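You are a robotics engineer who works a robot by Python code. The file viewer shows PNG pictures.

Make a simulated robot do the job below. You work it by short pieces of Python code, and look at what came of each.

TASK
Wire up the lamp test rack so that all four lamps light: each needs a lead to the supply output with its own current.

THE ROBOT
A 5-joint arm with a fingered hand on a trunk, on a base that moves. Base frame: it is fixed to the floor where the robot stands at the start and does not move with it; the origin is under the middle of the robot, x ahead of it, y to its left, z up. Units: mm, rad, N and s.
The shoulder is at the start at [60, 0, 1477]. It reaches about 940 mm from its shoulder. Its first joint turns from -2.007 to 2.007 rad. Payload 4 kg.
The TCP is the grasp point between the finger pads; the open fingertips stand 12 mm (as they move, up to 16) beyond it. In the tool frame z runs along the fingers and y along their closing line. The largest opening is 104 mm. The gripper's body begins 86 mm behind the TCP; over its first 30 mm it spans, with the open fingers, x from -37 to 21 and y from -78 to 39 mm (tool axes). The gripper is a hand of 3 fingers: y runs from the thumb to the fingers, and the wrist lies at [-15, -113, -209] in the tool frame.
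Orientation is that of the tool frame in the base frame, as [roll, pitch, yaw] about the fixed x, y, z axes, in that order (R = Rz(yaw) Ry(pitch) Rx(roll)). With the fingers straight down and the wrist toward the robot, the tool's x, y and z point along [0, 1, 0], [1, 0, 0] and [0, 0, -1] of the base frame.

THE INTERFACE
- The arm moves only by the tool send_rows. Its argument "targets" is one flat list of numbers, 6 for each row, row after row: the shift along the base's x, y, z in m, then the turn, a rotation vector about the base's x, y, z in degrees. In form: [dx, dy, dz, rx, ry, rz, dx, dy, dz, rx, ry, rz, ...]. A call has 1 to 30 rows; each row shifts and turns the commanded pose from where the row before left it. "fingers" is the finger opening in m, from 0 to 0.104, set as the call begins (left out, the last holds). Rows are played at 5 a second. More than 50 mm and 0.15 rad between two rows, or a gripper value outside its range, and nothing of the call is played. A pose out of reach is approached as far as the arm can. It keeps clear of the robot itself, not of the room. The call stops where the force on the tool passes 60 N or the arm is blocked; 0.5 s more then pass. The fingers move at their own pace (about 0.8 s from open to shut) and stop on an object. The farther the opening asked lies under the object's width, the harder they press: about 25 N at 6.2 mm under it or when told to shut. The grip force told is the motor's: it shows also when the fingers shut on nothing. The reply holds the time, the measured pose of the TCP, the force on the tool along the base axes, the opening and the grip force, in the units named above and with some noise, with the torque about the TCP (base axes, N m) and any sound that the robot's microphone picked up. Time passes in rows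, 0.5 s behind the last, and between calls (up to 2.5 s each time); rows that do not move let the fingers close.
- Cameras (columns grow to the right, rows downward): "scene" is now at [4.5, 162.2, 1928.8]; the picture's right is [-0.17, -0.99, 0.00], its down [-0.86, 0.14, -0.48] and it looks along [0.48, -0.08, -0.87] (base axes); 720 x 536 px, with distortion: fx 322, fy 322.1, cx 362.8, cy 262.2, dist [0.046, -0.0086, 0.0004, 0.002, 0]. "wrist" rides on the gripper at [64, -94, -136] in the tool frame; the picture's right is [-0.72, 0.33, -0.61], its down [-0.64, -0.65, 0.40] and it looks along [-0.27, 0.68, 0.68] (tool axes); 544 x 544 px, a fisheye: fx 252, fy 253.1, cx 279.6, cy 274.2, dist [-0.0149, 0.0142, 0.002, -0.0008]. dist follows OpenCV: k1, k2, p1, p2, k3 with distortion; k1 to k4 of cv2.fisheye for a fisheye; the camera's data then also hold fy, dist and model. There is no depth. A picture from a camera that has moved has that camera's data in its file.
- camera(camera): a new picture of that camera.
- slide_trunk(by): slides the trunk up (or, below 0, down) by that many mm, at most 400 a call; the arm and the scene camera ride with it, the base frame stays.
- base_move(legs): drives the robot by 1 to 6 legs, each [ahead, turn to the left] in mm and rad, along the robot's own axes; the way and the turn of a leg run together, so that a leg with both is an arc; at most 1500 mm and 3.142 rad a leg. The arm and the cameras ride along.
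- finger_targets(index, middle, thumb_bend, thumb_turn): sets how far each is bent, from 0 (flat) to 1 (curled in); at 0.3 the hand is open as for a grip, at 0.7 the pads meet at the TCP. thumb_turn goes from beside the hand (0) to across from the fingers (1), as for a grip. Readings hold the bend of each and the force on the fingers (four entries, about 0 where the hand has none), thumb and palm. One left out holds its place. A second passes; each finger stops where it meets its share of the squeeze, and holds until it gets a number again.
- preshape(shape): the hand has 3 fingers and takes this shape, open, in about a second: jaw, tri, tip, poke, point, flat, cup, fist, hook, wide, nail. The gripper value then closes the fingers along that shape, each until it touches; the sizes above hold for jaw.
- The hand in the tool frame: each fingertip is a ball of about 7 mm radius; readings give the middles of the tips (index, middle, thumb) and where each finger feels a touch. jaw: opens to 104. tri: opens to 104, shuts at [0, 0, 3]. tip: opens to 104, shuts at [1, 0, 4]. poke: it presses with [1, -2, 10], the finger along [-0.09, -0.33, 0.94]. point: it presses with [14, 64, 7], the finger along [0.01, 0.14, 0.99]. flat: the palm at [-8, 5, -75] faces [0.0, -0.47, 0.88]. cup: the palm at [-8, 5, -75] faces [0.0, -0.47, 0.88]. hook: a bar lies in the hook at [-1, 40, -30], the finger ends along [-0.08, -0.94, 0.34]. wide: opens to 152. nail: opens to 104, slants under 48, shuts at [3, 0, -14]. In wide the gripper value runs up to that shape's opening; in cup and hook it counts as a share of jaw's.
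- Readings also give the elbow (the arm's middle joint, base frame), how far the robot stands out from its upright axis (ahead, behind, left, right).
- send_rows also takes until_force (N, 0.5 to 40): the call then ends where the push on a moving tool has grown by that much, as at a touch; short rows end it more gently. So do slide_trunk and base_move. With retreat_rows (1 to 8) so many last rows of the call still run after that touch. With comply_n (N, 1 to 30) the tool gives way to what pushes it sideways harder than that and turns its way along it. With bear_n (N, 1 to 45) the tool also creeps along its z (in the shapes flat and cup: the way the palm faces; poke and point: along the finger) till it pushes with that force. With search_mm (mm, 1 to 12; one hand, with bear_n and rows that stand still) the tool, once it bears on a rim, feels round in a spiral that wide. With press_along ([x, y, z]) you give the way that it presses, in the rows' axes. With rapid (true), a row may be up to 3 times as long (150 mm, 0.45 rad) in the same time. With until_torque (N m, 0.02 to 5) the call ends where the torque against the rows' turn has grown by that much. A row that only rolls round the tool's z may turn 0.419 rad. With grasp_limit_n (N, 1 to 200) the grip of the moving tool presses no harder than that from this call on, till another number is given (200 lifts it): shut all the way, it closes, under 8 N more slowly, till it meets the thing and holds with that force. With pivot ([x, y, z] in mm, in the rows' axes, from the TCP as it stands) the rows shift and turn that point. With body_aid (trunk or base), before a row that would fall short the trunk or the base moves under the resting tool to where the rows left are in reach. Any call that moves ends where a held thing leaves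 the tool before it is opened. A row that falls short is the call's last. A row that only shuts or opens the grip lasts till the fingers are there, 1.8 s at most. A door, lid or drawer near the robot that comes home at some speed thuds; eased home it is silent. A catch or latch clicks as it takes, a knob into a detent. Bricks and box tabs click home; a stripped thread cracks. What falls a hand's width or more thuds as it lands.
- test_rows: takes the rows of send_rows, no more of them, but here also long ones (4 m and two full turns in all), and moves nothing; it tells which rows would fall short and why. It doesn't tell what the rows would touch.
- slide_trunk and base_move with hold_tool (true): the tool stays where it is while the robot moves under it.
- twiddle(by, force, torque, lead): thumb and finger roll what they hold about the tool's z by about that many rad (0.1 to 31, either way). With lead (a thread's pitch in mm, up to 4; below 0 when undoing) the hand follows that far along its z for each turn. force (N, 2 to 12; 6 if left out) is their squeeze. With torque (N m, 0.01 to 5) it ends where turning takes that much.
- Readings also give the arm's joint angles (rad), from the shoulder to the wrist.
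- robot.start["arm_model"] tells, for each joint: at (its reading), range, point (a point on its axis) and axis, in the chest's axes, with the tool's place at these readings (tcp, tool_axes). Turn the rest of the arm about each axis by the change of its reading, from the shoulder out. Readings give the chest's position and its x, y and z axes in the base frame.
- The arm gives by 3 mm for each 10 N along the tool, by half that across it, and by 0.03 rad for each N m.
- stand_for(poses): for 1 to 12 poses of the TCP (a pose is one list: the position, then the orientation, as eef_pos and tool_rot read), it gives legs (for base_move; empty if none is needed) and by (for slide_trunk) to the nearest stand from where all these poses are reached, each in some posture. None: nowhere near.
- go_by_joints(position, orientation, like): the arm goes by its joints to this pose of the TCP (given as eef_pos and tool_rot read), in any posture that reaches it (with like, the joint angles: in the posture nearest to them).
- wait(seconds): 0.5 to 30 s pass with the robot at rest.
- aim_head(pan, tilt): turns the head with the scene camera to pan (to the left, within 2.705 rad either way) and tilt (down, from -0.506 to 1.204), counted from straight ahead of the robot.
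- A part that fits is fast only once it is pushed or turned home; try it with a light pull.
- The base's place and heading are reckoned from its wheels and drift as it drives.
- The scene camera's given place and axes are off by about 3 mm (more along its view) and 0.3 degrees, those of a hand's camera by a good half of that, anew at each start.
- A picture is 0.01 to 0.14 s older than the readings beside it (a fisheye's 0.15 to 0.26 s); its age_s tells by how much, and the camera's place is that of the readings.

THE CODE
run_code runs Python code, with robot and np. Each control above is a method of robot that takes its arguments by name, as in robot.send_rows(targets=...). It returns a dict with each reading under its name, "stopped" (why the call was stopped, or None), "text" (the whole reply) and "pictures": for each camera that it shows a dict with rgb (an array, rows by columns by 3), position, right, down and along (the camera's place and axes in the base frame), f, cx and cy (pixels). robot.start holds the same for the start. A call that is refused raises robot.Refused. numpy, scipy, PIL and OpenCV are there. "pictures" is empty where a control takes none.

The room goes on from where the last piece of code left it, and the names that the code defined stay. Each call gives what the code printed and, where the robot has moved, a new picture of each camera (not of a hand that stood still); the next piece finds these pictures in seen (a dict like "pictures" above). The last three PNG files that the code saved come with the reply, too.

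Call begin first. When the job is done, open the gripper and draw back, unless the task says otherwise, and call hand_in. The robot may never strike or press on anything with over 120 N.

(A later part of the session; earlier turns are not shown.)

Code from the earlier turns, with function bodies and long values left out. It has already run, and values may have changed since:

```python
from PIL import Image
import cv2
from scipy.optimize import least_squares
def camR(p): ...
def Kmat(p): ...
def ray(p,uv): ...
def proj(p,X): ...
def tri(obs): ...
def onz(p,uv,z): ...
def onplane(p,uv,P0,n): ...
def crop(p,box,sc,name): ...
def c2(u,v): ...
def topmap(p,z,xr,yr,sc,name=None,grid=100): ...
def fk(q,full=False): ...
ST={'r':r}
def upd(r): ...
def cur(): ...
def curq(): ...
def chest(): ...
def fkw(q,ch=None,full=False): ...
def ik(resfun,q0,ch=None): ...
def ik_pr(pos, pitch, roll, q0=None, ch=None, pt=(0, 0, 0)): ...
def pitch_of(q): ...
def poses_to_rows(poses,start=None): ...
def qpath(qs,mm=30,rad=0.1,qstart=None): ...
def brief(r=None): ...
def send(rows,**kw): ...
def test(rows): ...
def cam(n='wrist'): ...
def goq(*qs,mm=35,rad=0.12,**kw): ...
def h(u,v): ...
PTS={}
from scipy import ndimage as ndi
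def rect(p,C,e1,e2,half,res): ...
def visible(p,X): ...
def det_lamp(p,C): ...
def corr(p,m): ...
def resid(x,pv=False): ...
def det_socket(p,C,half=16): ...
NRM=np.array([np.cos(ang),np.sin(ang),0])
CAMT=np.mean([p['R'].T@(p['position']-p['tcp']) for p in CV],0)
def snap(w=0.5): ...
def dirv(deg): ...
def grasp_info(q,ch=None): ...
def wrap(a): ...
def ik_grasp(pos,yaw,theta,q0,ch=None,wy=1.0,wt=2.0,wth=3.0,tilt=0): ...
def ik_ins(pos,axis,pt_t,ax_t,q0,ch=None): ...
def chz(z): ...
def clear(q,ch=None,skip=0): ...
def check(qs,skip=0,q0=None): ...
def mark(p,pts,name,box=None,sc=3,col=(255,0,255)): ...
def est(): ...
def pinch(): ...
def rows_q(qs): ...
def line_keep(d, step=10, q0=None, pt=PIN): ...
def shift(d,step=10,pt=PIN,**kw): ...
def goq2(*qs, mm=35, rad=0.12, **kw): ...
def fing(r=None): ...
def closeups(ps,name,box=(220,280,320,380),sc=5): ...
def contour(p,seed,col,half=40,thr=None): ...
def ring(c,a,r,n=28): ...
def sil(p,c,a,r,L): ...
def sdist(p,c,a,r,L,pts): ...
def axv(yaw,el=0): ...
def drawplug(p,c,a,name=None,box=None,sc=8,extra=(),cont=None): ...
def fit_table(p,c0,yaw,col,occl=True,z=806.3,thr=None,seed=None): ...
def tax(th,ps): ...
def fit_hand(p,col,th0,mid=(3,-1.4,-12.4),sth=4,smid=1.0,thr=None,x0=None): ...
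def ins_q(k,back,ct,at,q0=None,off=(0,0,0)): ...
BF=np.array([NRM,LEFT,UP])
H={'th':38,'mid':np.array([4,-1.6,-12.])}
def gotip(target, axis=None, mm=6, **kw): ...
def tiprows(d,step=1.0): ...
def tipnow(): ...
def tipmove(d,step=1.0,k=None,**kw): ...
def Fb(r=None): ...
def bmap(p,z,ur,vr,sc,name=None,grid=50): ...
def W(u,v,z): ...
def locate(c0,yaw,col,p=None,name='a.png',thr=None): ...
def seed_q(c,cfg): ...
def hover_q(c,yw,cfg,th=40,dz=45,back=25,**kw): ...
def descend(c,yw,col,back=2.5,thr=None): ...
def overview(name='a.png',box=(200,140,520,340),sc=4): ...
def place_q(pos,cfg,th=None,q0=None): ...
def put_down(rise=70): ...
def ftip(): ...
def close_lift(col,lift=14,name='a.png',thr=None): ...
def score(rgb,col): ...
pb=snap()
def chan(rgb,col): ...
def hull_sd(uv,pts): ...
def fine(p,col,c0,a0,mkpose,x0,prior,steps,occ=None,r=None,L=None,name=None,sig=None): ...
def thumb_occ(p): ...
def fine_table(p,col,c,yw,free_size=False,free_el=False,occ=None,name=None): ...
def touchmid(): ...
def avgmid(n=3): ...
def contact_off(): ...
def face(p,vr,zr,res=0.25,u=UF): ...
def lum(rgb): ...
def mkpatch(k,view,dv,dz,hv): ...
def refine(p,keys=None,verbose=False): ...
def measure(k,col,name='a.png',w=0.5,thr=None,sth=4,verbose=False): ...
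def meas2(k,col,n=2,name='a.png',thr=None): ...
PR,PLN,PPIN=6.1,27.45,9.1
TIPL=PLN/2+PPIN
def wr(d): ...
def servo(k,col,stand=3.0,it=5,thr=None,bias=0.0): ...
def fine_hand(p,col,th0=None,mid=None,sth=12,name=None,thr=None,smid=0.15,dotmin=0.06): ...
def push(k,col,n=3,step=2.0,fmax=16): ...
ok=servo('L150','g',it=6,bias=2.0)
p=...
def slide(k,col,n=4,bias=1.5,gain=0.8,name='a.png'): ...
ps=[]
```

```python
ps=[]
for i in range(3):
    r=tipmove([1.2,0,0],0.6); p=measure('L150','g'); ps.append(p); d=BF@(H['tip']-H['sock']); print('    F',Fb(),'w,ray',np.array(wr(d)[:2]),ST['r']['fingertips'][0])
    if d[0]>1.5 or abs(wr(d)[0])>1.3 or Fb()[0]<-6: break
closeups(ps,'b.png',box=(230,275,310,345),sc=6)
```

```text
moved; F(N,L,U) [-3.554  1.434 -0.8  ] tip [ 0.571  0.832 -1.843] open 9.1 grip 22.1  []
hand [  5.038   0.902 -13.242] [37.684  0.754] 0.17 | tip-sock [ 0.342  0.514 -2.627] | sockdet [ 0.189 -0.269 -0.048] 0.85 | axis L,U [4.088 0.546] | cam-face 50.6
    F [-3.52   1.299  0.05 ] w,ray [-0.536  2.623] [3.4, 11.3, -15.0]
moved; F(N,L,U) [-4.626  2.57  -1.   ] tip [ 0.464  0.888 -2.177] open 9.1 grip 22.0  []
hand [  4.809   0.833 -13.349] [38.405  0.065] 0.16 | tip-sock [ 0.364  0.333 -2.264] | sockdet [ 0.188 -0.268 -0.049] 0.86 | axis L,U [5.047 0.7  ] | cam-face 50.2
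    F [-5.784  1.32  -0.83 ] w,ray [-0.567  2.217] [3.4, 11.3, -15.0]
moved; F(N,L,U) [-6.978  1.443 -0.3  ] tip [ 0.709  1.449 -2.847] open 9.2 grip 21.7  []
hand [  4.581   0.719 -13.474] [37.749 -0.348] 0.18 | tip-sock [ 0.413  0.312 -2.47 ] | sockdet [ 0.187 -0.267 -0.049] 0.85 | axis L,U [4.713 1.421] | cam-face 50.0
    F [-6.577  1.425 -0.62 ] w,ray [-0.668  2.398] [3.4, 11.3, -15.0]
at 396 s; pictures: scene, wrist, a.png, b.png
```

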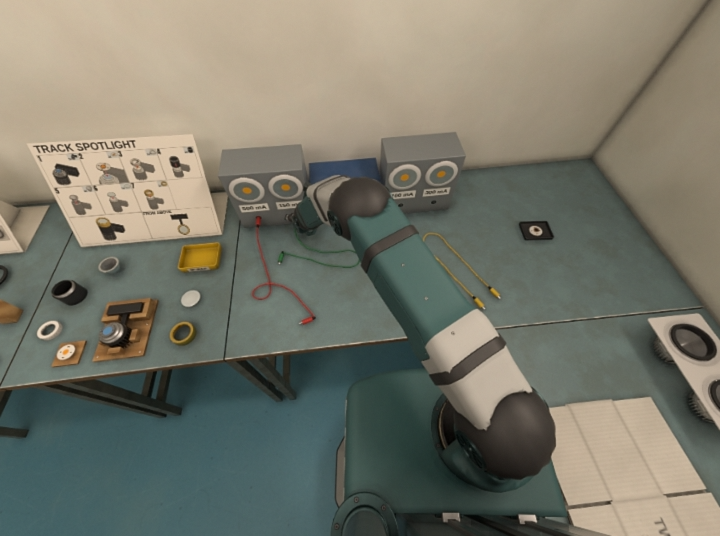

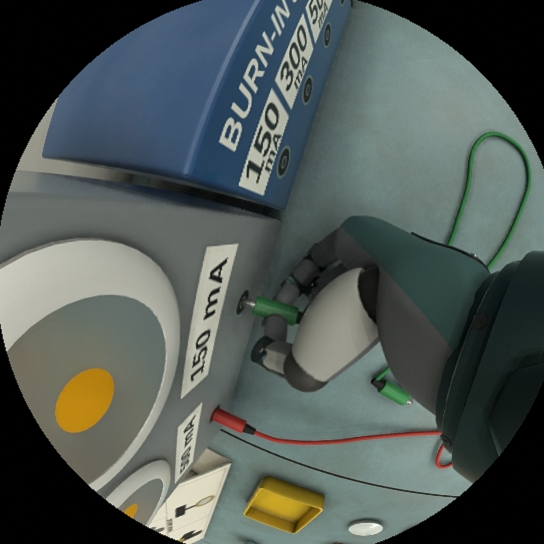

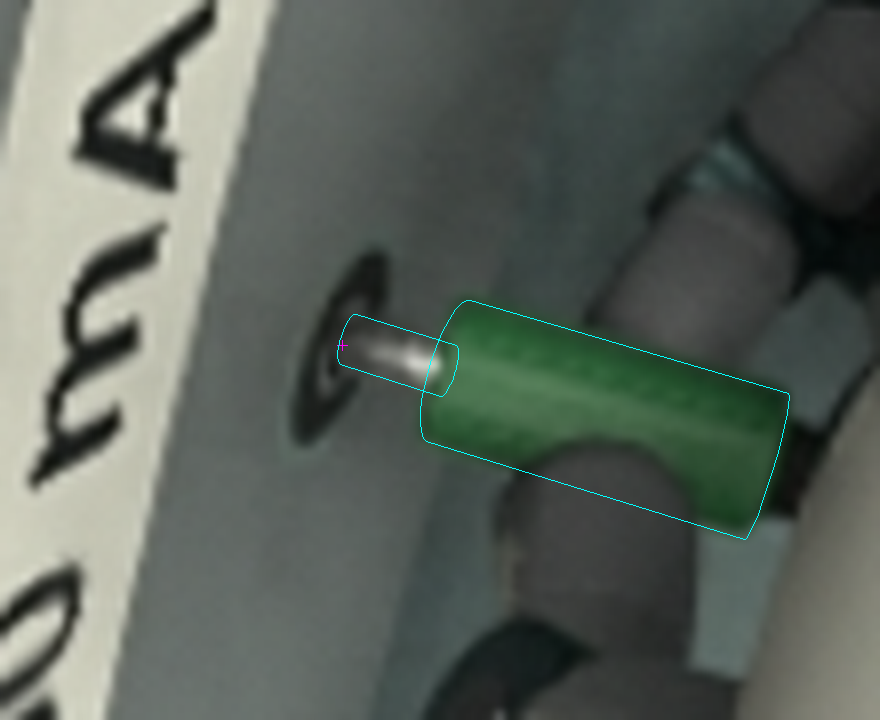

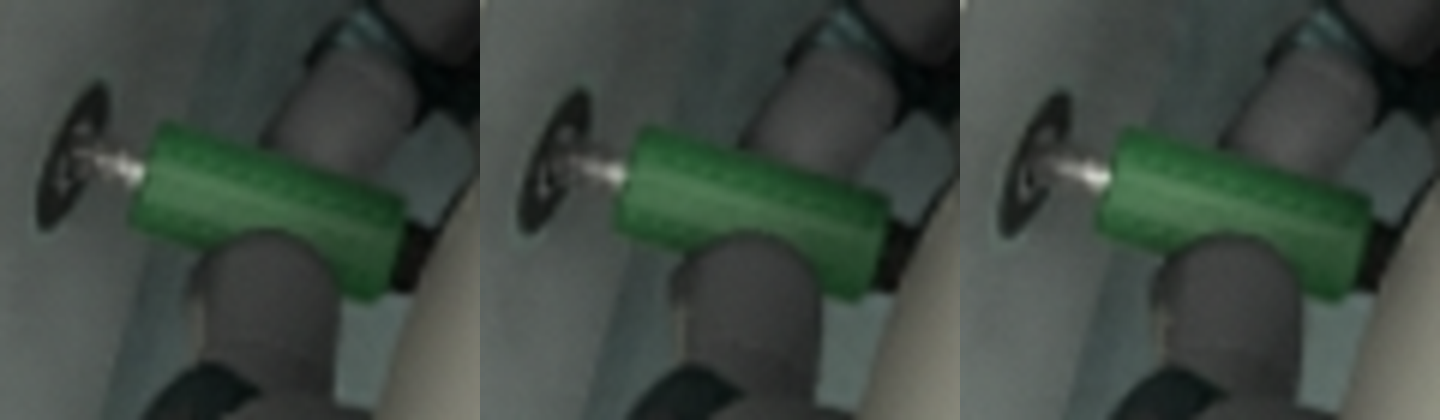

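```python
r=tipmove([-3.0,0,0],1); p=measure('L150','g',None); print(Fb())
ps=[]
def scan(k,col,targets,f0=1.8):
    for b in targets:
        d=BF@(H['tip']-H['sock']); _,_,w,ra=wr(d); e=b*ra-d[1:]; F=Fb(); mv=e*0.8; nm=np.linalg.norm(mv)
        if nm>1.2: mv*=1.2/nm
        dn=np.clip((f0+F[0])*0.45,-0.8,0.8)
        r=send(tiprows([dn,mv[0],mv[1]],0.5))
        p=refine(snap()); ct,at,an,e_=fine_hand(p,col,sth=4); c=p['tcp']+p['R']@ct; a=p['R']@at
        H.update(ct=ct,at=at,p=p,tip=c+a*TIPL,a=a,an=an); ps.append(p); d=BF@(H['tip']-H['sock'])
        print('aim %.1f  N %.2f w %.2f ray %.2f'%(b,d[0],*wr(d)[:2]),'F',Fb(),'axis',np.degrees(np.arcsin(BF@a))[1:].round(1),[l for l in r['text'].split('\n') if 'heard' in l])
        if d[0]>1.3: return True
    return False
print(scan('L150','g',[1.5,1.0,0.5,0,-0.5,-1,-1.5,-2]))
n=len(ps); ims=[np.array(mark(x,[],None,(228,280,278,325),8)) for x in ps]; ims+= [ims[0]*0]*(-n%4)
Image.fromarray(np.vstack([np.hstack(ims[i:i+4]) for i in range(0,len(ims),4)])).save('b.png')
```

```text
moved; F(N,L,U) [-2.24   1.478 -0.4  ] tip [-1.031  1.714 -1.404] open 9.1 grip 21.7  []
hand [  5.264   0.931 -13.136] [36.448  1.036] 0.17 | tip-sock [ 0.349  0.212 -1.667] | sockdet [ 0.189 -0.271 -0.048] 0.86 | axis L,U [2.858 0.962] | cam-face 50.9
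[-2.465  0.357 -1.12 ]
aim 1.5  N 0.39 w -0.34 ray 1.94 F [-3.176  0.14  -0.2  ] axis [ 0.  -0.1] []
aim 1.0  N 0.32 w -1.75 ray 0.47 F [-1.532 -0.007  0.29 ] axis [-3.1 -1. ] []
aim 0.5  N 0.27 w -1.81 ray 0.43 F [-2.593  0.13  -0.78 ] axis [-4.2 -1.7] []
aim 0.0  N 0.26 w -0.90 ray 0.40 F [-1.581 -0.163 -0.31 ] axis [-4.1 -3. ] []
aim -0.5  N 0.28 w -0.91 ray 0.19 F [-1.342 -0.101 -0.46 ] axis [-4.4 -2.5] []
aim -1.0  N 0.25 w 0.57 ray -0.57 F [-1.245 -0.052 -0.49 ] axis [-4.1 -1.5] []
aim -1.5  N 0.35 w 1.38 ray -1.21 F [-1.614 -0.269 -0.53 ] axis [-2.2 -1.4] []
aim -2.0  N 0.21 w 1.80 ray -2.90 F [-0.85  -0.281  0.15 ] axis [-1.  0.] []
False
at 408 s; pictures: scene, wrist, b.png
```

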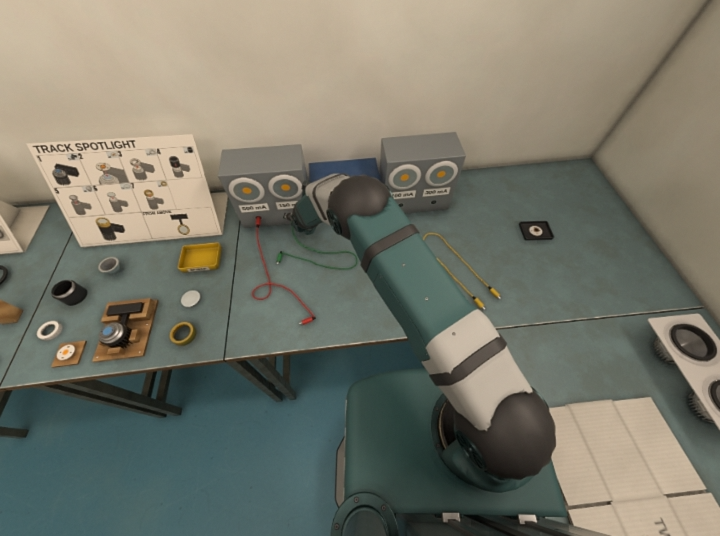

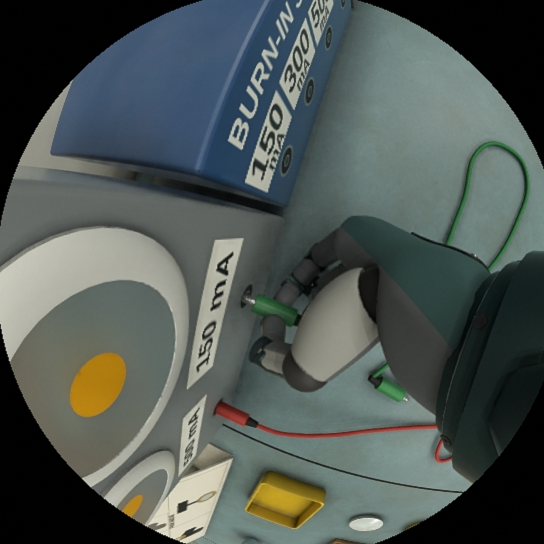

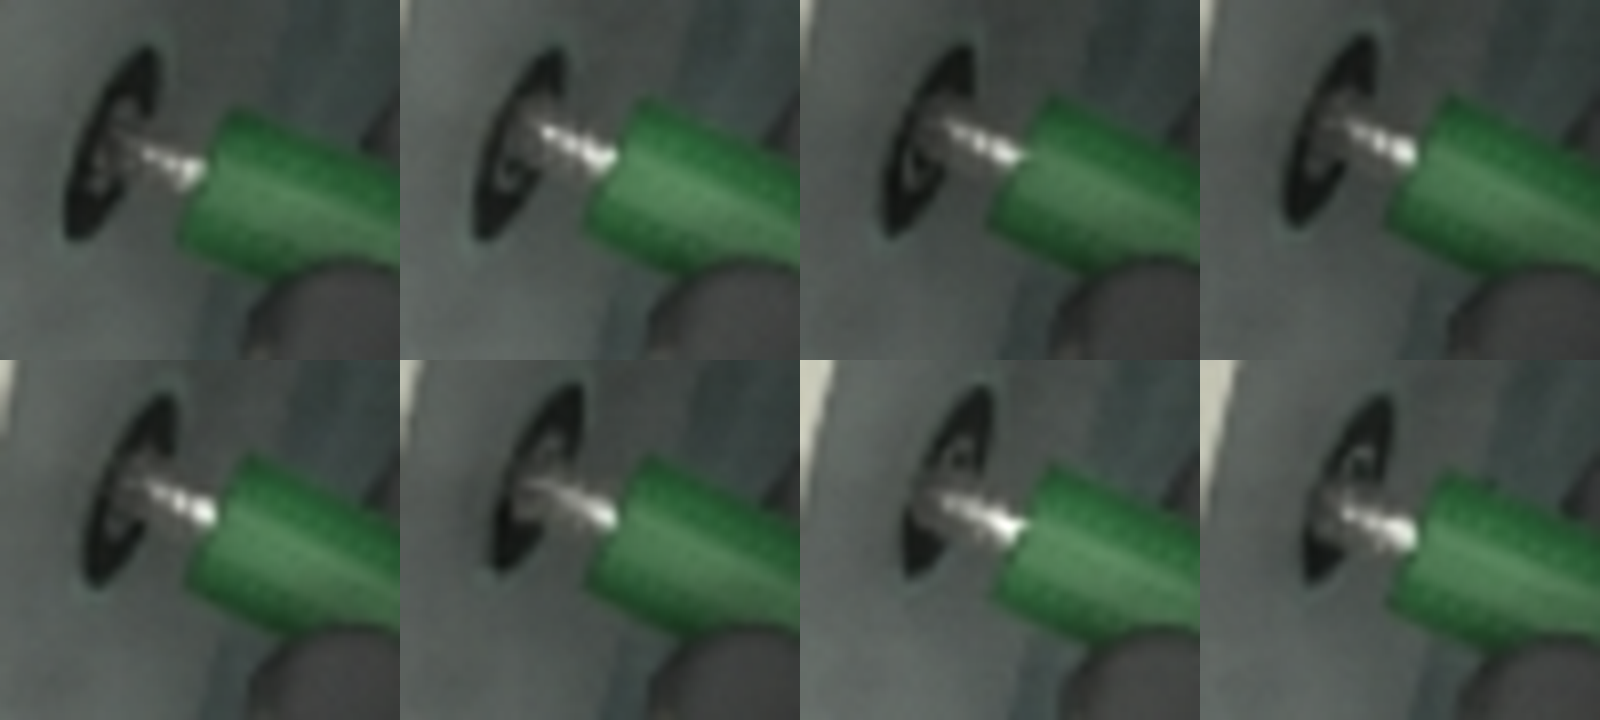

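```python
r=tipmove([-22,0,4],4); avgmid(); print(H['mid']); p=refine(snap())
def fine(p,col,c0,a0,mkpose,x0,prior,steps,occ=None,name=None,capf=0.2,nfev=14):
    uvh,_=sil(p,c0,a0,PR,PLN); lo=np.floor(uvh.min(0)-7).astype(int); hi=np.ceil(uvh.max(0)+8).astype(int)
    I=chan(p['rgb'],col)[lo[1]:hi[1],lo[0]:hi[0]]; h_,w_=I.shape; k=2
    yy,xx=np.mgrid[:h_*k,:w_*k]; pts=np.c_[(xx.ravel()+0.5)/k-0.5+lo[0],(yy.ravel()+0.5)/k-0.5+lo[1]].astype(np.float32)
    y1,x1=np.mgrid[:h_,:w_]; p1=np.c_[x1.ravel()+lo[0],y1.ravel()+lo[1]].astype(np.float32)
    sd0=hull_sd(uvh,p1).reshape(h_,w_)
    out=sd0>3.5; idx=ndi.distance_transform_edt(~out,return_distances=False,return_indices=True); B=cv2.GaussianBlur(I[idx[0],idx[1]],(0,0),1.0)
    Wt=(sd0<3.5).astype(np.float32)
    for (u,v,rad) in (occ or []): Wt[np.hypot(x1+lo[0]-u,y1+lo[1]-v)<rad]=0
    if col=='w':
        uvp,_=sil(p,c0+a0*(PLN/2+4),a0,2.3,10); Wt[hull_sd(uvp,p1).reshape(h_,w_)<0.7]=0
    Bk=cv2.resize(B,None,fx=k,fy=k,interpolation=cv2.INTER_LINEAR)
    def down(A,s_): return cv2.resize(cv2.GaussianBlur(A.reshape(h_*k,w_*k).astype(np.float32),(0,0),max(s_,0.15)*k),(w_,h_),interpolation=cv2.INTER_AREA)
    sm=lambda d:np.clip(0.5-d*1.6,0,1)
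    def model(x):
        c,a,r_,L_=mkpose(x[:-1]); s_=x[-1]
        f_,b_=c+a*L_/2,c-a*L_/2; uf,ub=proj(p,ring(f_,a,r_,24)),proj(p,ring(b_,a,r_,24))
        m=sm(hull_sd(np.vstack([uf,ub]),pts)); cap=np.zeros_like(m); cf=capf
        if a@(p['position']-f_)>0: cap=sm(hull_sd(uf,pts)); cf=0.45
        elif -a@(p['position']-b_)>0: cap=sm(hull_sd(ub,pts))
        cap=np.minimum(cap,m); side=m-cap*(1-cf)
        A,Bb=proj(p,np.array([f_,b_])); e=(A-Bb)/np.linalg.norm(A-Bb); n=np.array([-e[1],e[0]]); wd=np.abs((uf-A)@n).max()
        s=np.clip(((pts-(A+Bb)/2)@n)/wd,-1,1); t=((pts-(A+Bb)/2)@e)/np.linalg.norm(A-Bb)*2
        basis=[side,side*s,side*s*s,side*s**3,side*s**4,side*t,side*t*s,side*t*t]
        M=np.stack([down(b,s_).ravel() for b in basis],1); bg=down((1-m)*Bk.ravel(),s_).ravel()
        w=Wt.ravel(); co=np.linalg.lstsq(M*w[:,None],(I.ravel()-bg)*w,rcond=None)[0]
        return (M@co+bg).reshape(h_,w_),co
    s0=0.45 if col=='w' else 1.25
    amp=abs(model(np.r_[x0,s0])[1][0]); xs0=np.r_[x0,s0]; st=np.r_[steps,0.1]
    def res(z):
        x=xs0+z*st; pr,_=model(x); return np.r_[((pr-I)*Wt).ravel()/(0.10*amp),prior(x[:-1]),(x[-1]-s0)/0.05]
    def jac(z): return np.stack([(res(z+0.5*np.eye(len(z))[i])-res(z-0.5*np.eye(len(z))[i])) for i in range(len(z))],1)
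    so=least_squares(res,np.zeros(len(xs0)),jac=jac,loss='soft_l1',max_nfev=nfev); x=xs0+so.x*st
    if name:
        pr,_=model(x); T=lambda A:cv2.resize(np.clip(A/amp*180+40,0,255).astype(np.uint8),None,fx=7,fy=7,interpolation=cv2.INTER_NEAREST)
        Image.fromarray(np.hstack([T(I),T(pr),T((I-pr)*Wt*2+amp/2)])).save(name)
    return x,2*so.cost
def profile(p,col,mid,ths,name=None):
    mid=np.array(mid,float); ray_=(mid-CAMT)/np.linalg.norm(mid-CAMT)
    mk=lambda x:(p['tcp']+p['R']@x[:3],p['R']@tax(x[3],x[4]),PR*x[5],PLN*x[5])
    ct,at,an,cont=fit_hand(p,col,30,mid=mid,smid=0.3,sth=1.5); c0,a0,_,_=mk(np.r_[ct,np.radians(an),1]); out=[]
    for th in ths:
        def pri(x):
            a=tax(x[3],x[4]); d=mid-x[:3]; d=d-a*(d@a); return np.r_[(d@ray_)/0.15,(np.degrees(x[3])-th)/0.1,(x[5]-1)/0.05]
        x=np.r_[ct,np.radians([th,an[1]+(th-an[0])*0.8]),1.0]
        x,e=fine(p,col,c0,a0,mk,x,pri,[.25,.25,.25,.01,.03,.008],thumb_occ(p),nfev=8); out.append((e,x)); print(' th %d psi %.1f scale %.3f cost %.1f'%(th,np.degrees(x[4]),x[5],e))
    return out
o=profile(p,'g',H['mid'],range(16,41,3))
closeups([p,pb],'a.png',box=(235,285,305,335),sc=11)
```

```text
moved; F(N,L,U) [ 0.199 -0.024 -0.5  ] tip [-21.263   0.464   7.137] open 9.6 grip 10.0  []
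[  3.15    0.467 -14.9  ]
 th 16 psi -8.6 scale 1.015 cost 100.7
 th 19 psi -6.7 scale 1.014 cost 71.5
 th 22 psi -4.6 scale 1.014 cost 69.0
 th 25 psi -2.2 scale 1.014 cost 67.5
 th 28 psi 0.0 scale 1.017 cost 78.1
 th 31 psi 2.2 scale 1.023 cost 91.4
 th 34 psi 4.5 scale 1.033 cost 111.5
 th 37 psi 6.5 scale 1.046 cost 127.7
 th 40 psi 8.4 scale 1.076 cost 149.6
at 412 s; pictures: scene, wrist, a.png
```

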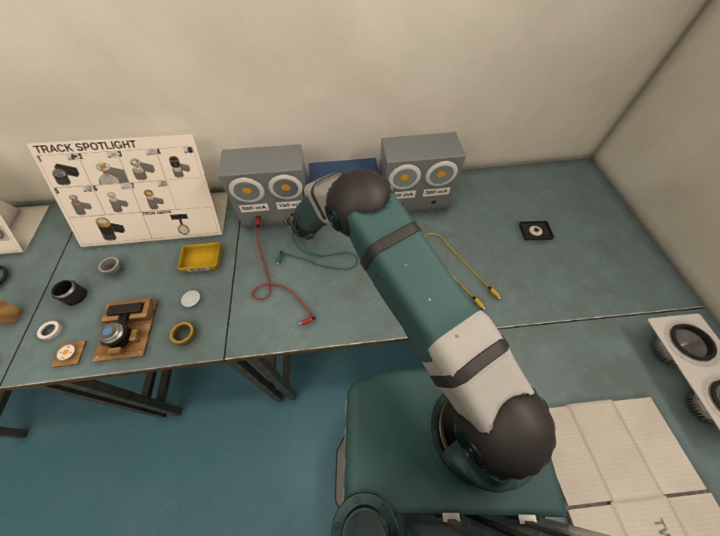

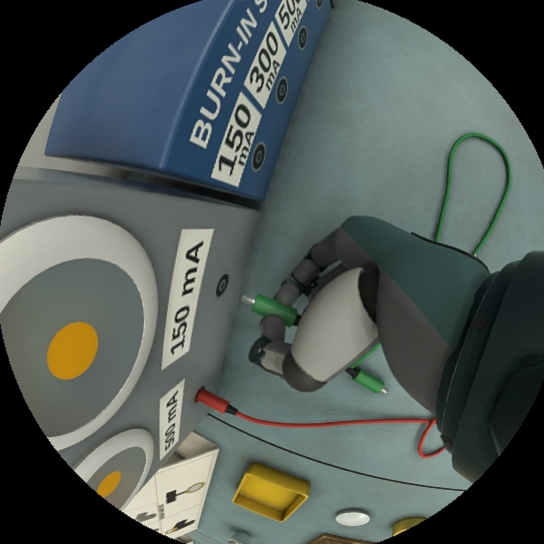

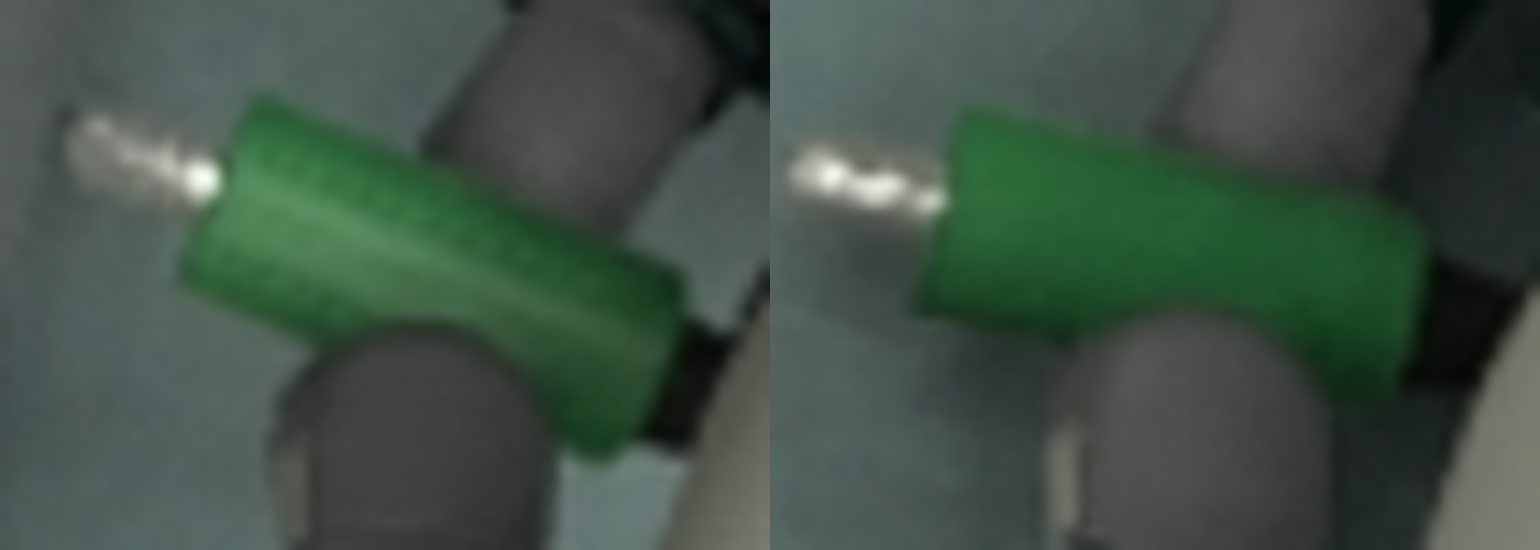

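```python
def fine_hand(p,col,th0=None,mid=None,sth=6,name=None,thr=None,smid=0.15):
    th0=H['th'] if th0 is None else th0; mid=H['mid'] if mid is None else np.array(mid,float)
    ct,at,an,cont=fit_hand(p,col,th0,mid=mid,thr=thr,smid=0.3,sth=1.5)
    mk=lambda x:(p['tcp']+p['R']@x[:3],p['R']@tax(x[3],x[4]),PR*x[5],PLN*x[5])
    ray_=(mid-CAMT)/np.linalg.norm(mid-CAMT)
    def pri(x):
        a=tax(x[3],x[4]); d=mid-x[:3]; d=d-a*(d@a); return np.r_[(d@ray_)/smid,(np.degrees(x[3])-th0)/sth,(x[5]-1)/0.05]
    x=np.r_[ct,np.radians(an),1.0]; c0,a0,_,_=mk(x)
    x,e=fine(p,col,c0,a0,mk,x[:6],pri,[.25,.25,.25,.04,.03,.008],thumb_occ(p),name=name)
    H['scale']=x[5]
    return x[:3],tax(x[3],x[4]),np.degrees(x[3:5]),e
def servo(k,col,stand=3.0,it=5,thr=None,bias=0.0,axis=None):
    axis=NRM if axis is None else axis
    for i in range(it):
        d=meas2(k,col,thr=thr); ang=np.degrees(np.arccos(np.clip(H['a']@axis/np.linalg.norm(H['a']),-1,1)))
        H['th']=0.5*(H['th']+H['an'][0]); _,_,w,ra=wr(d); d[1:]-=bias*ra; ew,er,_,_=wr(d); print('   w %.2f ray %.2f ang %.1f scale %.3f'%(ew,er,ang,H['scale']))
        if abs(ew)<0.5 and abs(er)<0.9 and ang<3.5 and abs(d[0]+stand)<1.5: print('aligned'); return True
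        tgt=H['sock']-NRM*stand+BF.T@np.r_[0,bias*ra]
        gotip(H['tip']+(tgt-H['tip'])*(1.0 if np.linalg.norm(tgt-H['tip'])>4 else 0.7),axis=axis if ang>2.5 else H['a'],mm=5)
    return False
H['th']=23.5
AXT=BF.T@np.array([np.cos(np.radians(9)),-0.3*np.sin(np.radians(9)),0.954*np.sin(np.radians(9))])
p=measure('L150','g',None); r=gotip(H['sock']-NRM*8,axis=AXT,mm=6); avgmid()
ok=servo('L150','g',stand=2.5,it=5,axis=AXT)
if ok:
    r=tipmove([7,0,0],0.7,until_force=2.0); fing(); p=measure('L150','g'); print(Fb(),contact_off())
```

```text
hand [  5.686   0.269 -13.844] [22.592 -4.084] 57.62 | tip-sock [-21.076  -2.863  12.825] | sockdet [ 0.116 -0.149 -0.006] 0.94 | axis L,U [-5.8   12.568] | cam-face 71.0
clear [(9, '2'), (15, '16')]
hand [  5.674   0.245 -13.8  ] [22.575 -3.804] 80.49 | tip-sock [-9.631 -0.028  0.034] | sockdet [ 0.085 -0.157 -0.027] 0.91 | axis L,U [-3.114  8.252] | cam-face 46.2
hand [  5.705   0.246 -13.826] [22.347 -3.939] 80.1 | tip-sock [-9.647 -0.104  0.136] | sockdet [ 0.085 -0.157 -0.027] 0.91 | axis L,U [-3.217  8.494] | cam-face 46.2
   w -0.04 ray -0.10 ang 0.5 scale 1.014
clear [(9, '2'), (10, '16')]
hand [  5.763   0.226 -13.798] [22.203 -4.207] 87.97 | tip-sock [-2.158  0.661  1.043] | sockdet [ 0.128 -0.086  0.004] 0.89 | axis L,U [-3.215  8.857] | cam-face 38.9
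hand [  5.646   0.282 -13.834] [22.968 -3.945] 86.61 | tip-sock [-2.256  0.817  0.678] | sockdet [ 0.128 -0.086  0.004] 0.89 | axis L,U [-2.759  8.197] | cam-face 38.9
   w 0.98 ray -0.58 ang 0.3 scale 1.015
clear [(8, '2'), (10, '16')]
hand [  5.763   0.271 -13.837] [22.238 -4.587] 87.45 | tip-sock [-1.244 -0.204 -0.105] | sockdet [ 0.126 -0.082  0.004] 0.9 | axis L,U [-2.98   9.178] | cam-face 38.1
hand [  5.834   0.178 -13.855] [20.695 -5.303] 98.87 | tip-sock [-1.36  -0.484  0.59 ] | sockdet [ 0.126 -0.082  0.004] 0.9 | axis L,U [-3.783 10.656] | cam-face 38.1
   w -0.25 ray -0.34 ang 1.5 scale 1.012
aligned
moved; F(N,L,U) [-2.327 -0.929 -0.3  ] tip [ 1.352 -0.96   0.86 ] open 9.1 grip 13.6 stopped in row 8: the force on the tool changed by as much as was asked; the commanded pose now lies on the row's line, as far along as the tool got []
  tips [4.4, 11.9, -13.8] [3.6, -10.8, -15.8] touch [[4.1, 7.6, -13.9], None, [3.3, -5.2, -14.3]] ff [10.8, 0.1, 0.1, 0.0, 10.5, 0.0] open 9.1 grip 13.6
hand [  6.332   0.774 -14.183] [21.238 -7.714] 132.97 | tip-sock [ 1.598 -0.185  0.418] | sockdet [0. 0. 0.] 0.72 | axis L,U [-1.97 12.28] | cam-face 35.5
[-2.039  0.215 -0.93 ] [ 0.    -2.353  6.856]
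at 423 s; pictures: scene, wrist, a.png
```

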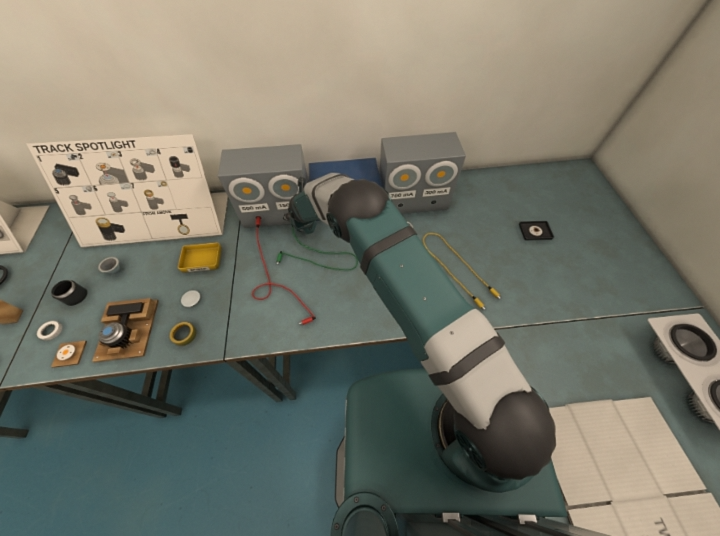

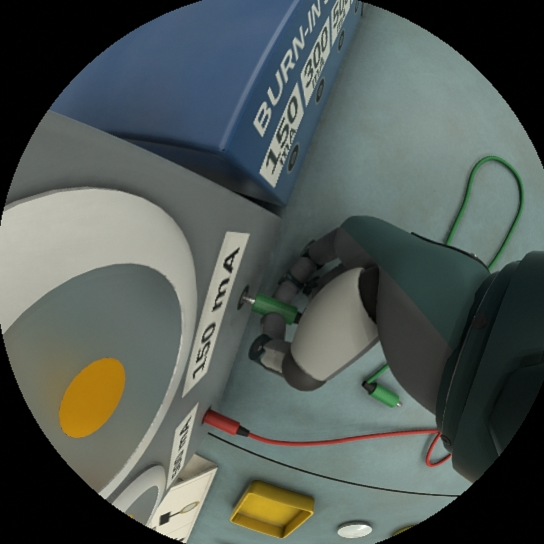

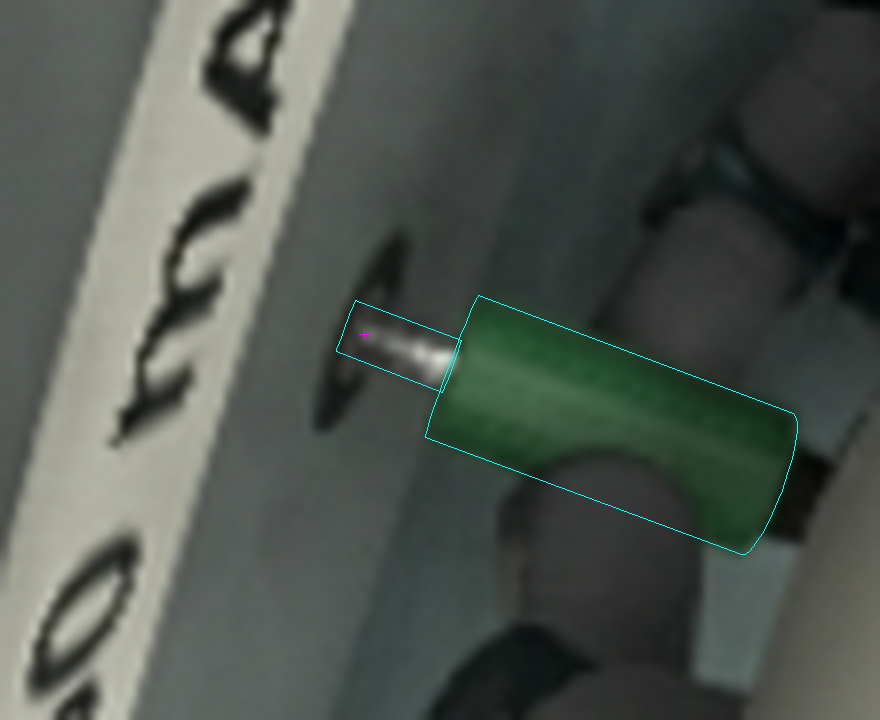

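```python
def look(k,col,name='a.png',sth=8):
    p=refine(snap()); ct,at,an,e_=fine_hand(p,col,sth=sth); c=p['tcp']+p['R']@ct; a=p['R']@at
    H.update(p=p,an=an,c=c,a=a,tip=c+a*TIPL); ps.append(p)
    print('  look: tip',BF@(H['tip']-PTS[k]),'ctr',BF@(c-PTS[k]),'axis',np.degrees(np.arcsin(BF@a))[1:].round(1),'hand',ct.round(1),an.round(1),'F',Fb(),'cam',round((PTS[k]-p['position'])@NRM,1))
    u,v=proj(p,c+a*14)[0]
    if name: drawplug(p,c,a,name,box=(int(u)-55,int(v)-45,int(u)+55,int(v)+45),sc=8,extra=[PTS[k]])
    return p
ps=[]
for i in range(3):
    r=tipmove([1.2,-0.4,1.5],0.6); p=look('L150','g'); H['th']=H['an'][0]
    if (H['tip']-PTS['L150'])@NRM<0.8 or (H['tip']-PTS['L150'])[2]>3: break
closeups(ps,'b.png',box=(230,275,310,345),sc=6)
```

```text
moved; F(N,L,U) [-2.148  0.56  -0.5  ] tip [2.439 1.184 2.284] open 9.6 grip 22.2  []
  look: tip [ 2.363  0.006 -0.036] ctr [-20.324   0.43   -2.505] axis [-1.1  6.2] hand [  5.3   1.  -14.4] [25.6 -3.4] F [-3.638  0.316 -0.5  ] cam 34.1
moved; F(N,L,U) [-4.762 -0.234 -1.   ] tip [ 2.765 -0.477  4.607] open 9.5 grip 21.4  []
  look: tip [ 2.589  0.234 -0.667] ctr [-20.22   -0.411  -1.209] axis [1.6 1.4] hand [  4.8   1.  -14.3] [30.6 -1.1] F [-4.889 -0.118 -2.08 ] cam 33.6
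moved; F(N,L,U) [-5.791 -0.412 -2.3  ] tip [ 3.957 -0.758  5.147] open 9.2 grip 21.2  []
  look: tip [ 3.028  0.361 -0.901] ctr [-19.788  -0.195  -0.603] axis [ 1.4 -0.7] hand [  4.8   1.2 -14.4] [31.7  0.7] F [-5.308 -0.168 -2.64 ] cam 32.9
at 427 s; pictures: scene, wrist, a.png, b.png
```

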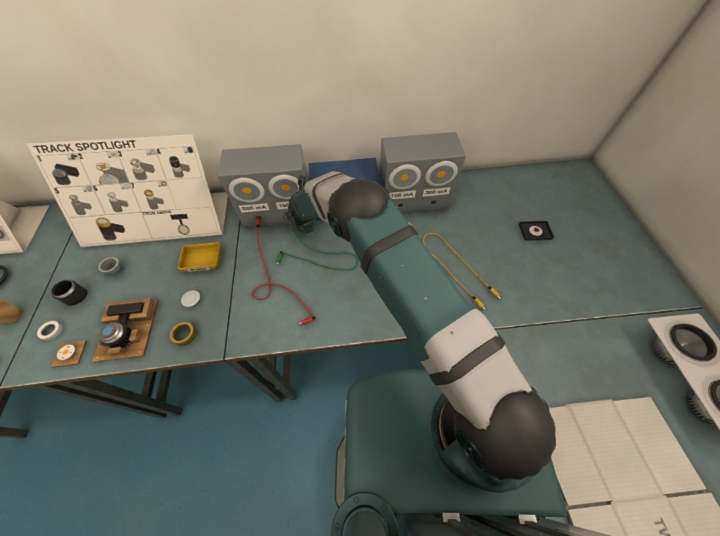

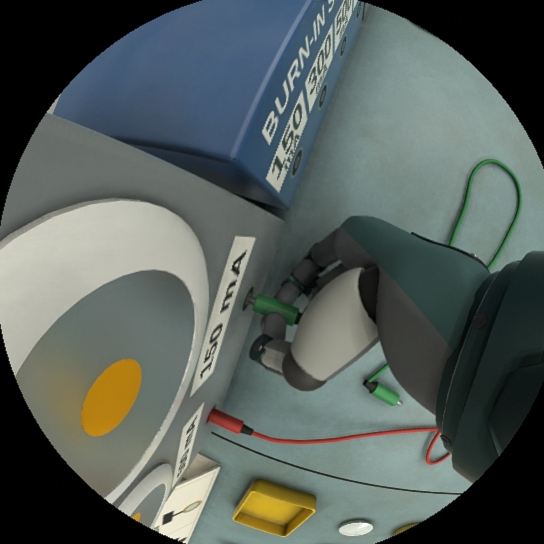

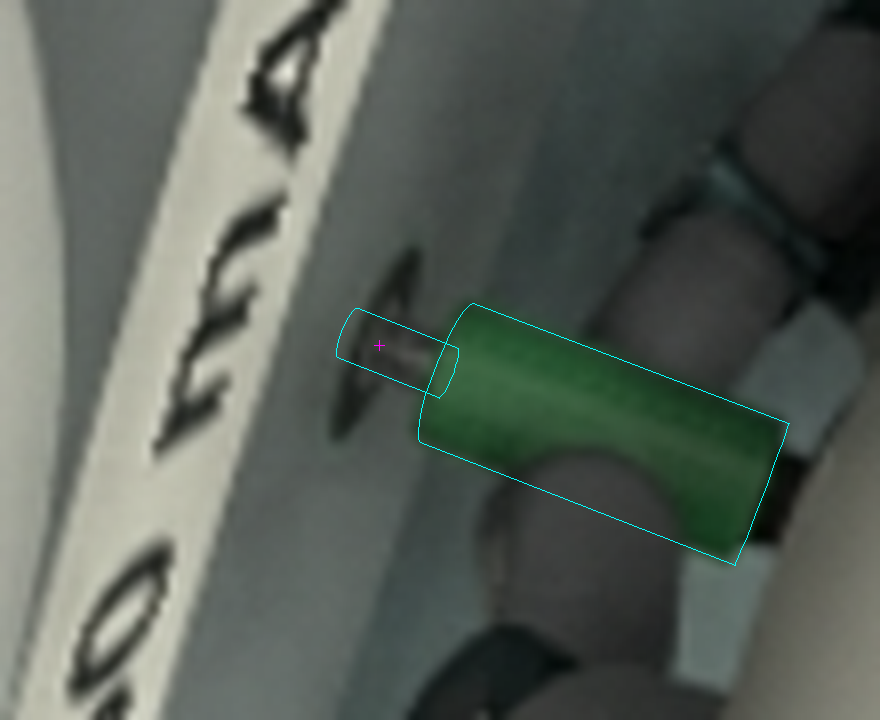

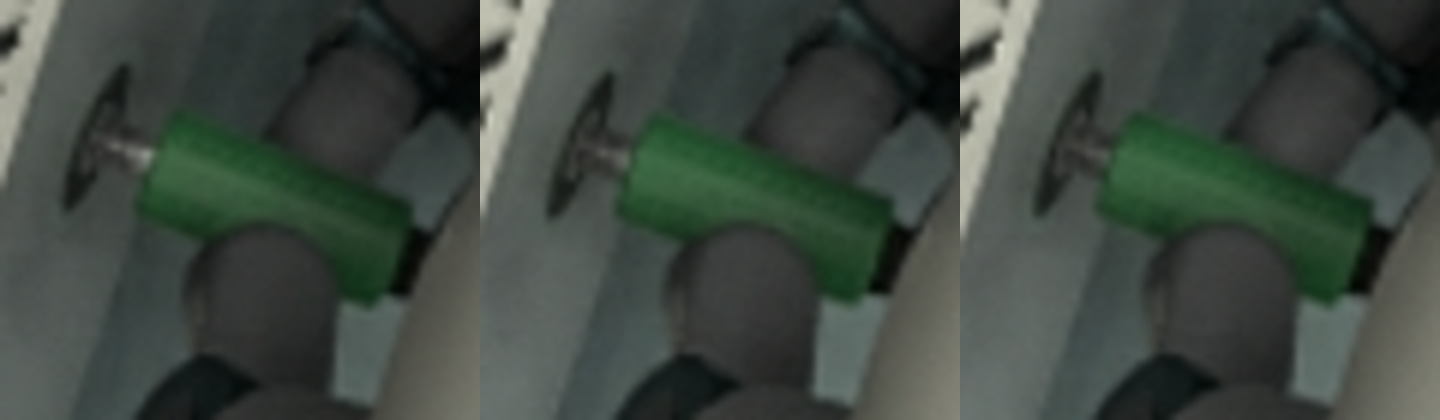

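```python
def home(k,col,n=7,fmax=17):
    for i in range(n):
        F=Fb(); r=tipmove([2.4,np.clip(F[1]*0.3,-0.7,0.7),np.clip(F[2]*0.3,-0.7,0.7)],0.8); heard=[l for l in r['text'].split('\n') if 'heard' in l]
        look(k,col)
        if heard: return heard
        if r['stopped'] or Fb()[0]<-fmax: return 'force'
        e=BF@(H['tip']-PTS[k])
        if e[0]<0.8 : return 'not in'
    return 'no snap'
ps=[]; print(home('L150','g')); fing(); closeups(ps[-3:],'b.png',box=(230,275,310,345),sc=6)
```

```text
moved; F(N,L,U) [-7.701 -0.384 -1.8  ] tip [4.873 0.295 4.342] open 9.2 grip 21.7  []
  look: tip [ 3.872  0.448 -1.4  ] ctr [-18.931  -0.52   -1.225] axis [ 2.4 -0.4] hand [  4.4   1.1 -14.5] [32.4 -0.2] F [-8.172 -0.116 -1.56 ] cam 31.8
moved; F(N,L,U) [-10.067   1.713  -1.9  ] tip [ 6.142 -1.549  4.503] open 9.2 grip 22.0  []
  look: tip [ 4.68   0.544 -1.522] ctr [-18.093  -0.989  -1.482] axis [ 3.8 -0.1] hand [  3.9   1.1 -14.8] [33.4 -1.3] F [-11.11    0.751  -1.36 ] cam 30.5
moved; F(N,L,U) [-14.623   2.362  -0.3  ] tip [ 7.317 -2.106  3.884] open 9.3 grip 22.1  []
  look: tip [ 5.156  0.287 -0.364] ctr [-17.549  -1.451  -1.927] axis [4.4 3.9] hand [  3.5   0.8 -15. ] [31.4 -4.9] F [-15.046   2.362  -0.34 ] cam 29.4
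moved; F(N,L,U) [-17.574   2.112   0.2  ] tip [ 8.48  -1.682  3.095] open 9.7 grip 21.8  []
  look: tip [ 5.39   0.231 -0.287] ctr [-17.266  -1.809  -2.161] axis [5.1 4.7] hand [  2.5   0.7 -15.4] [31.6 -6. ] F [-17.271   3.123   0.13 ] cam 28.1
force
  tips [3.5, 11.8, -14.8] [1.1, -9.9, -16.2] touch [[3.6, 9.0, -15.0], None, [2.4, -4.7, -14.9]] ff [17.8, 0.0, 0.0, 0.1, 22.0, 0.0] open 9.6 grip 21.4
at 433 s; pictures: scene, wrist, a.png, b.png
```

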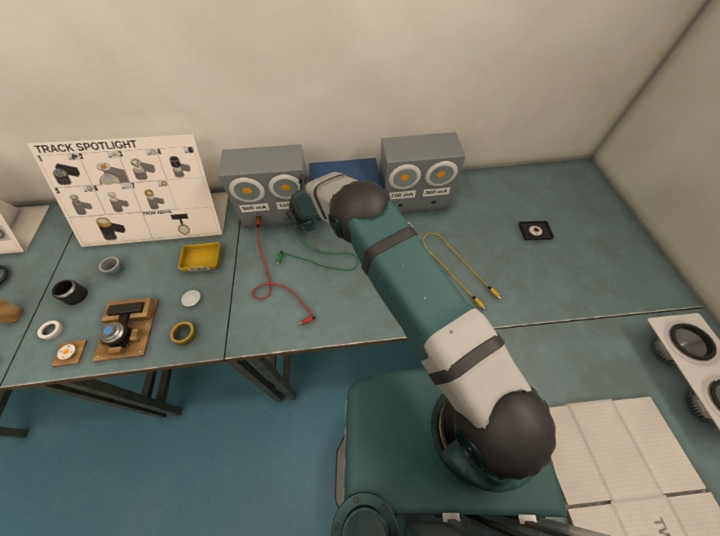

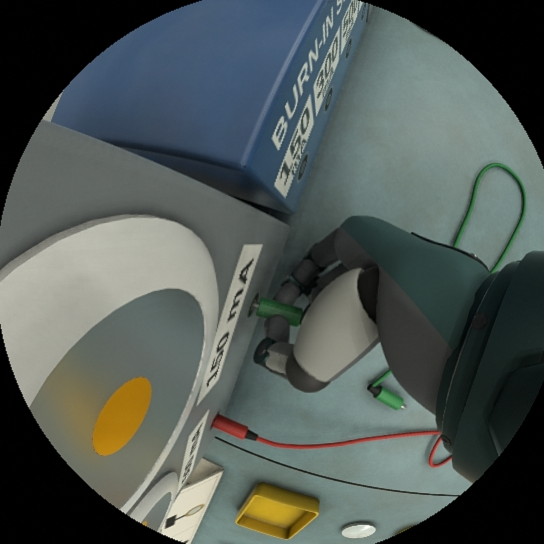

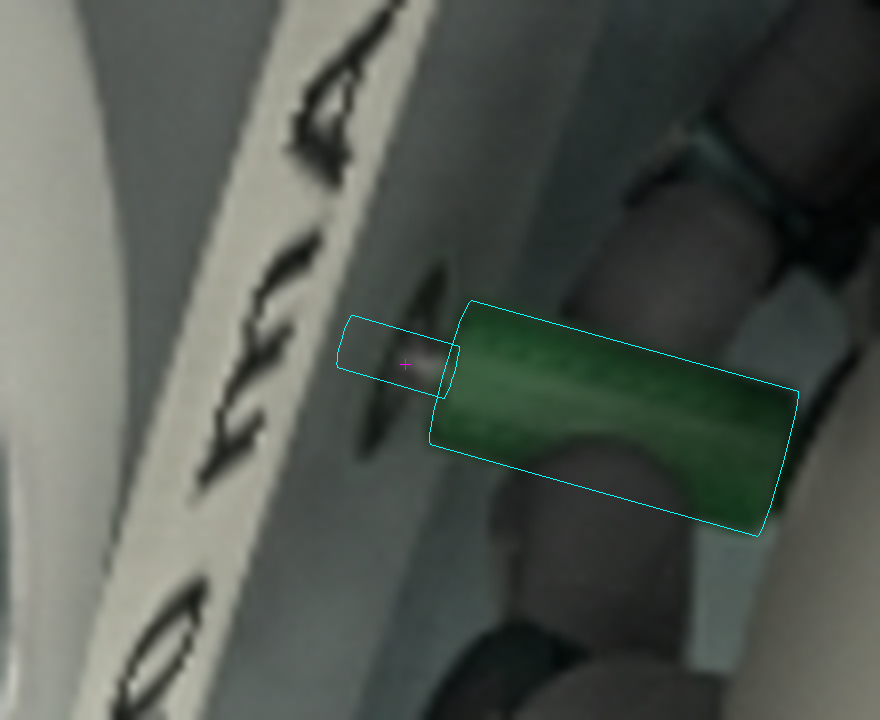

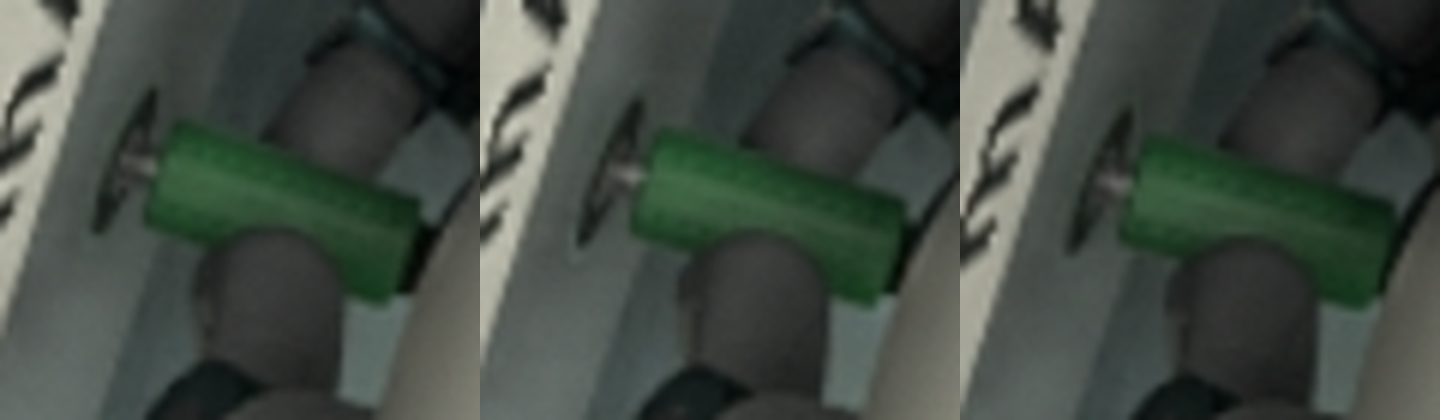

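```python
ps=[]
for i in range(3):
    e=BF@(H['c']-PTS['L150'])-BF@(H['tip']-PTS['L150'])
    r=tipmove([0,np.clip(-e[1]*0.8,-1.4,1.4),np.clip(-e[2]*0.5,-1,1)],0.5); look('L150','g')
    if 'heard' in r['text']: break
fing(); closeups(ps[-3:],'b.png',box=(230,275,310,345),sc=6)
```

```text
moved; F(N,L,U) [-18.563  -1.093  -2.   ] tip [ 9.352 -1.476  3.12 ] open 10.2 grip 22.0  []
  look: tip [ 5.477  0.525 -0.572] ctr [-17.195  -1.462  -2.301] axis [5.  4.3] hand [  2.3   1.  -15.8] [31.7 -5.8] F [-19.074  -0.488  -2.21 ] cam 27.4
moved; F(N,L,U) [-11.093  -1.789  -3.2  ] tip [11.996 -0.55   4.915] open 9.9 grip 21.7  ['heard: snap']
  look: tip [9.403 0.196 0.377] ctr [-13.362  -0.2    -1.235] axis [1. 4.] hand [  3.7   1.2 -15.1] [28.7 -3.1] F [-10.132  -1.502  -3.19 ] cam 25.2
  tips [3.5, 11.8, -14.8] [2.0, -9.0, -15.8] touch [[3.2, 8.5, -15.2], None, [1.7, -4.5, -16.8]] ff [22.3, 0.0, 0.0, 0.0, 18.7, 0.1] open 9.9 grip 22.6
at 436 s; pictures: scene, wrist, a.png, b.png
```

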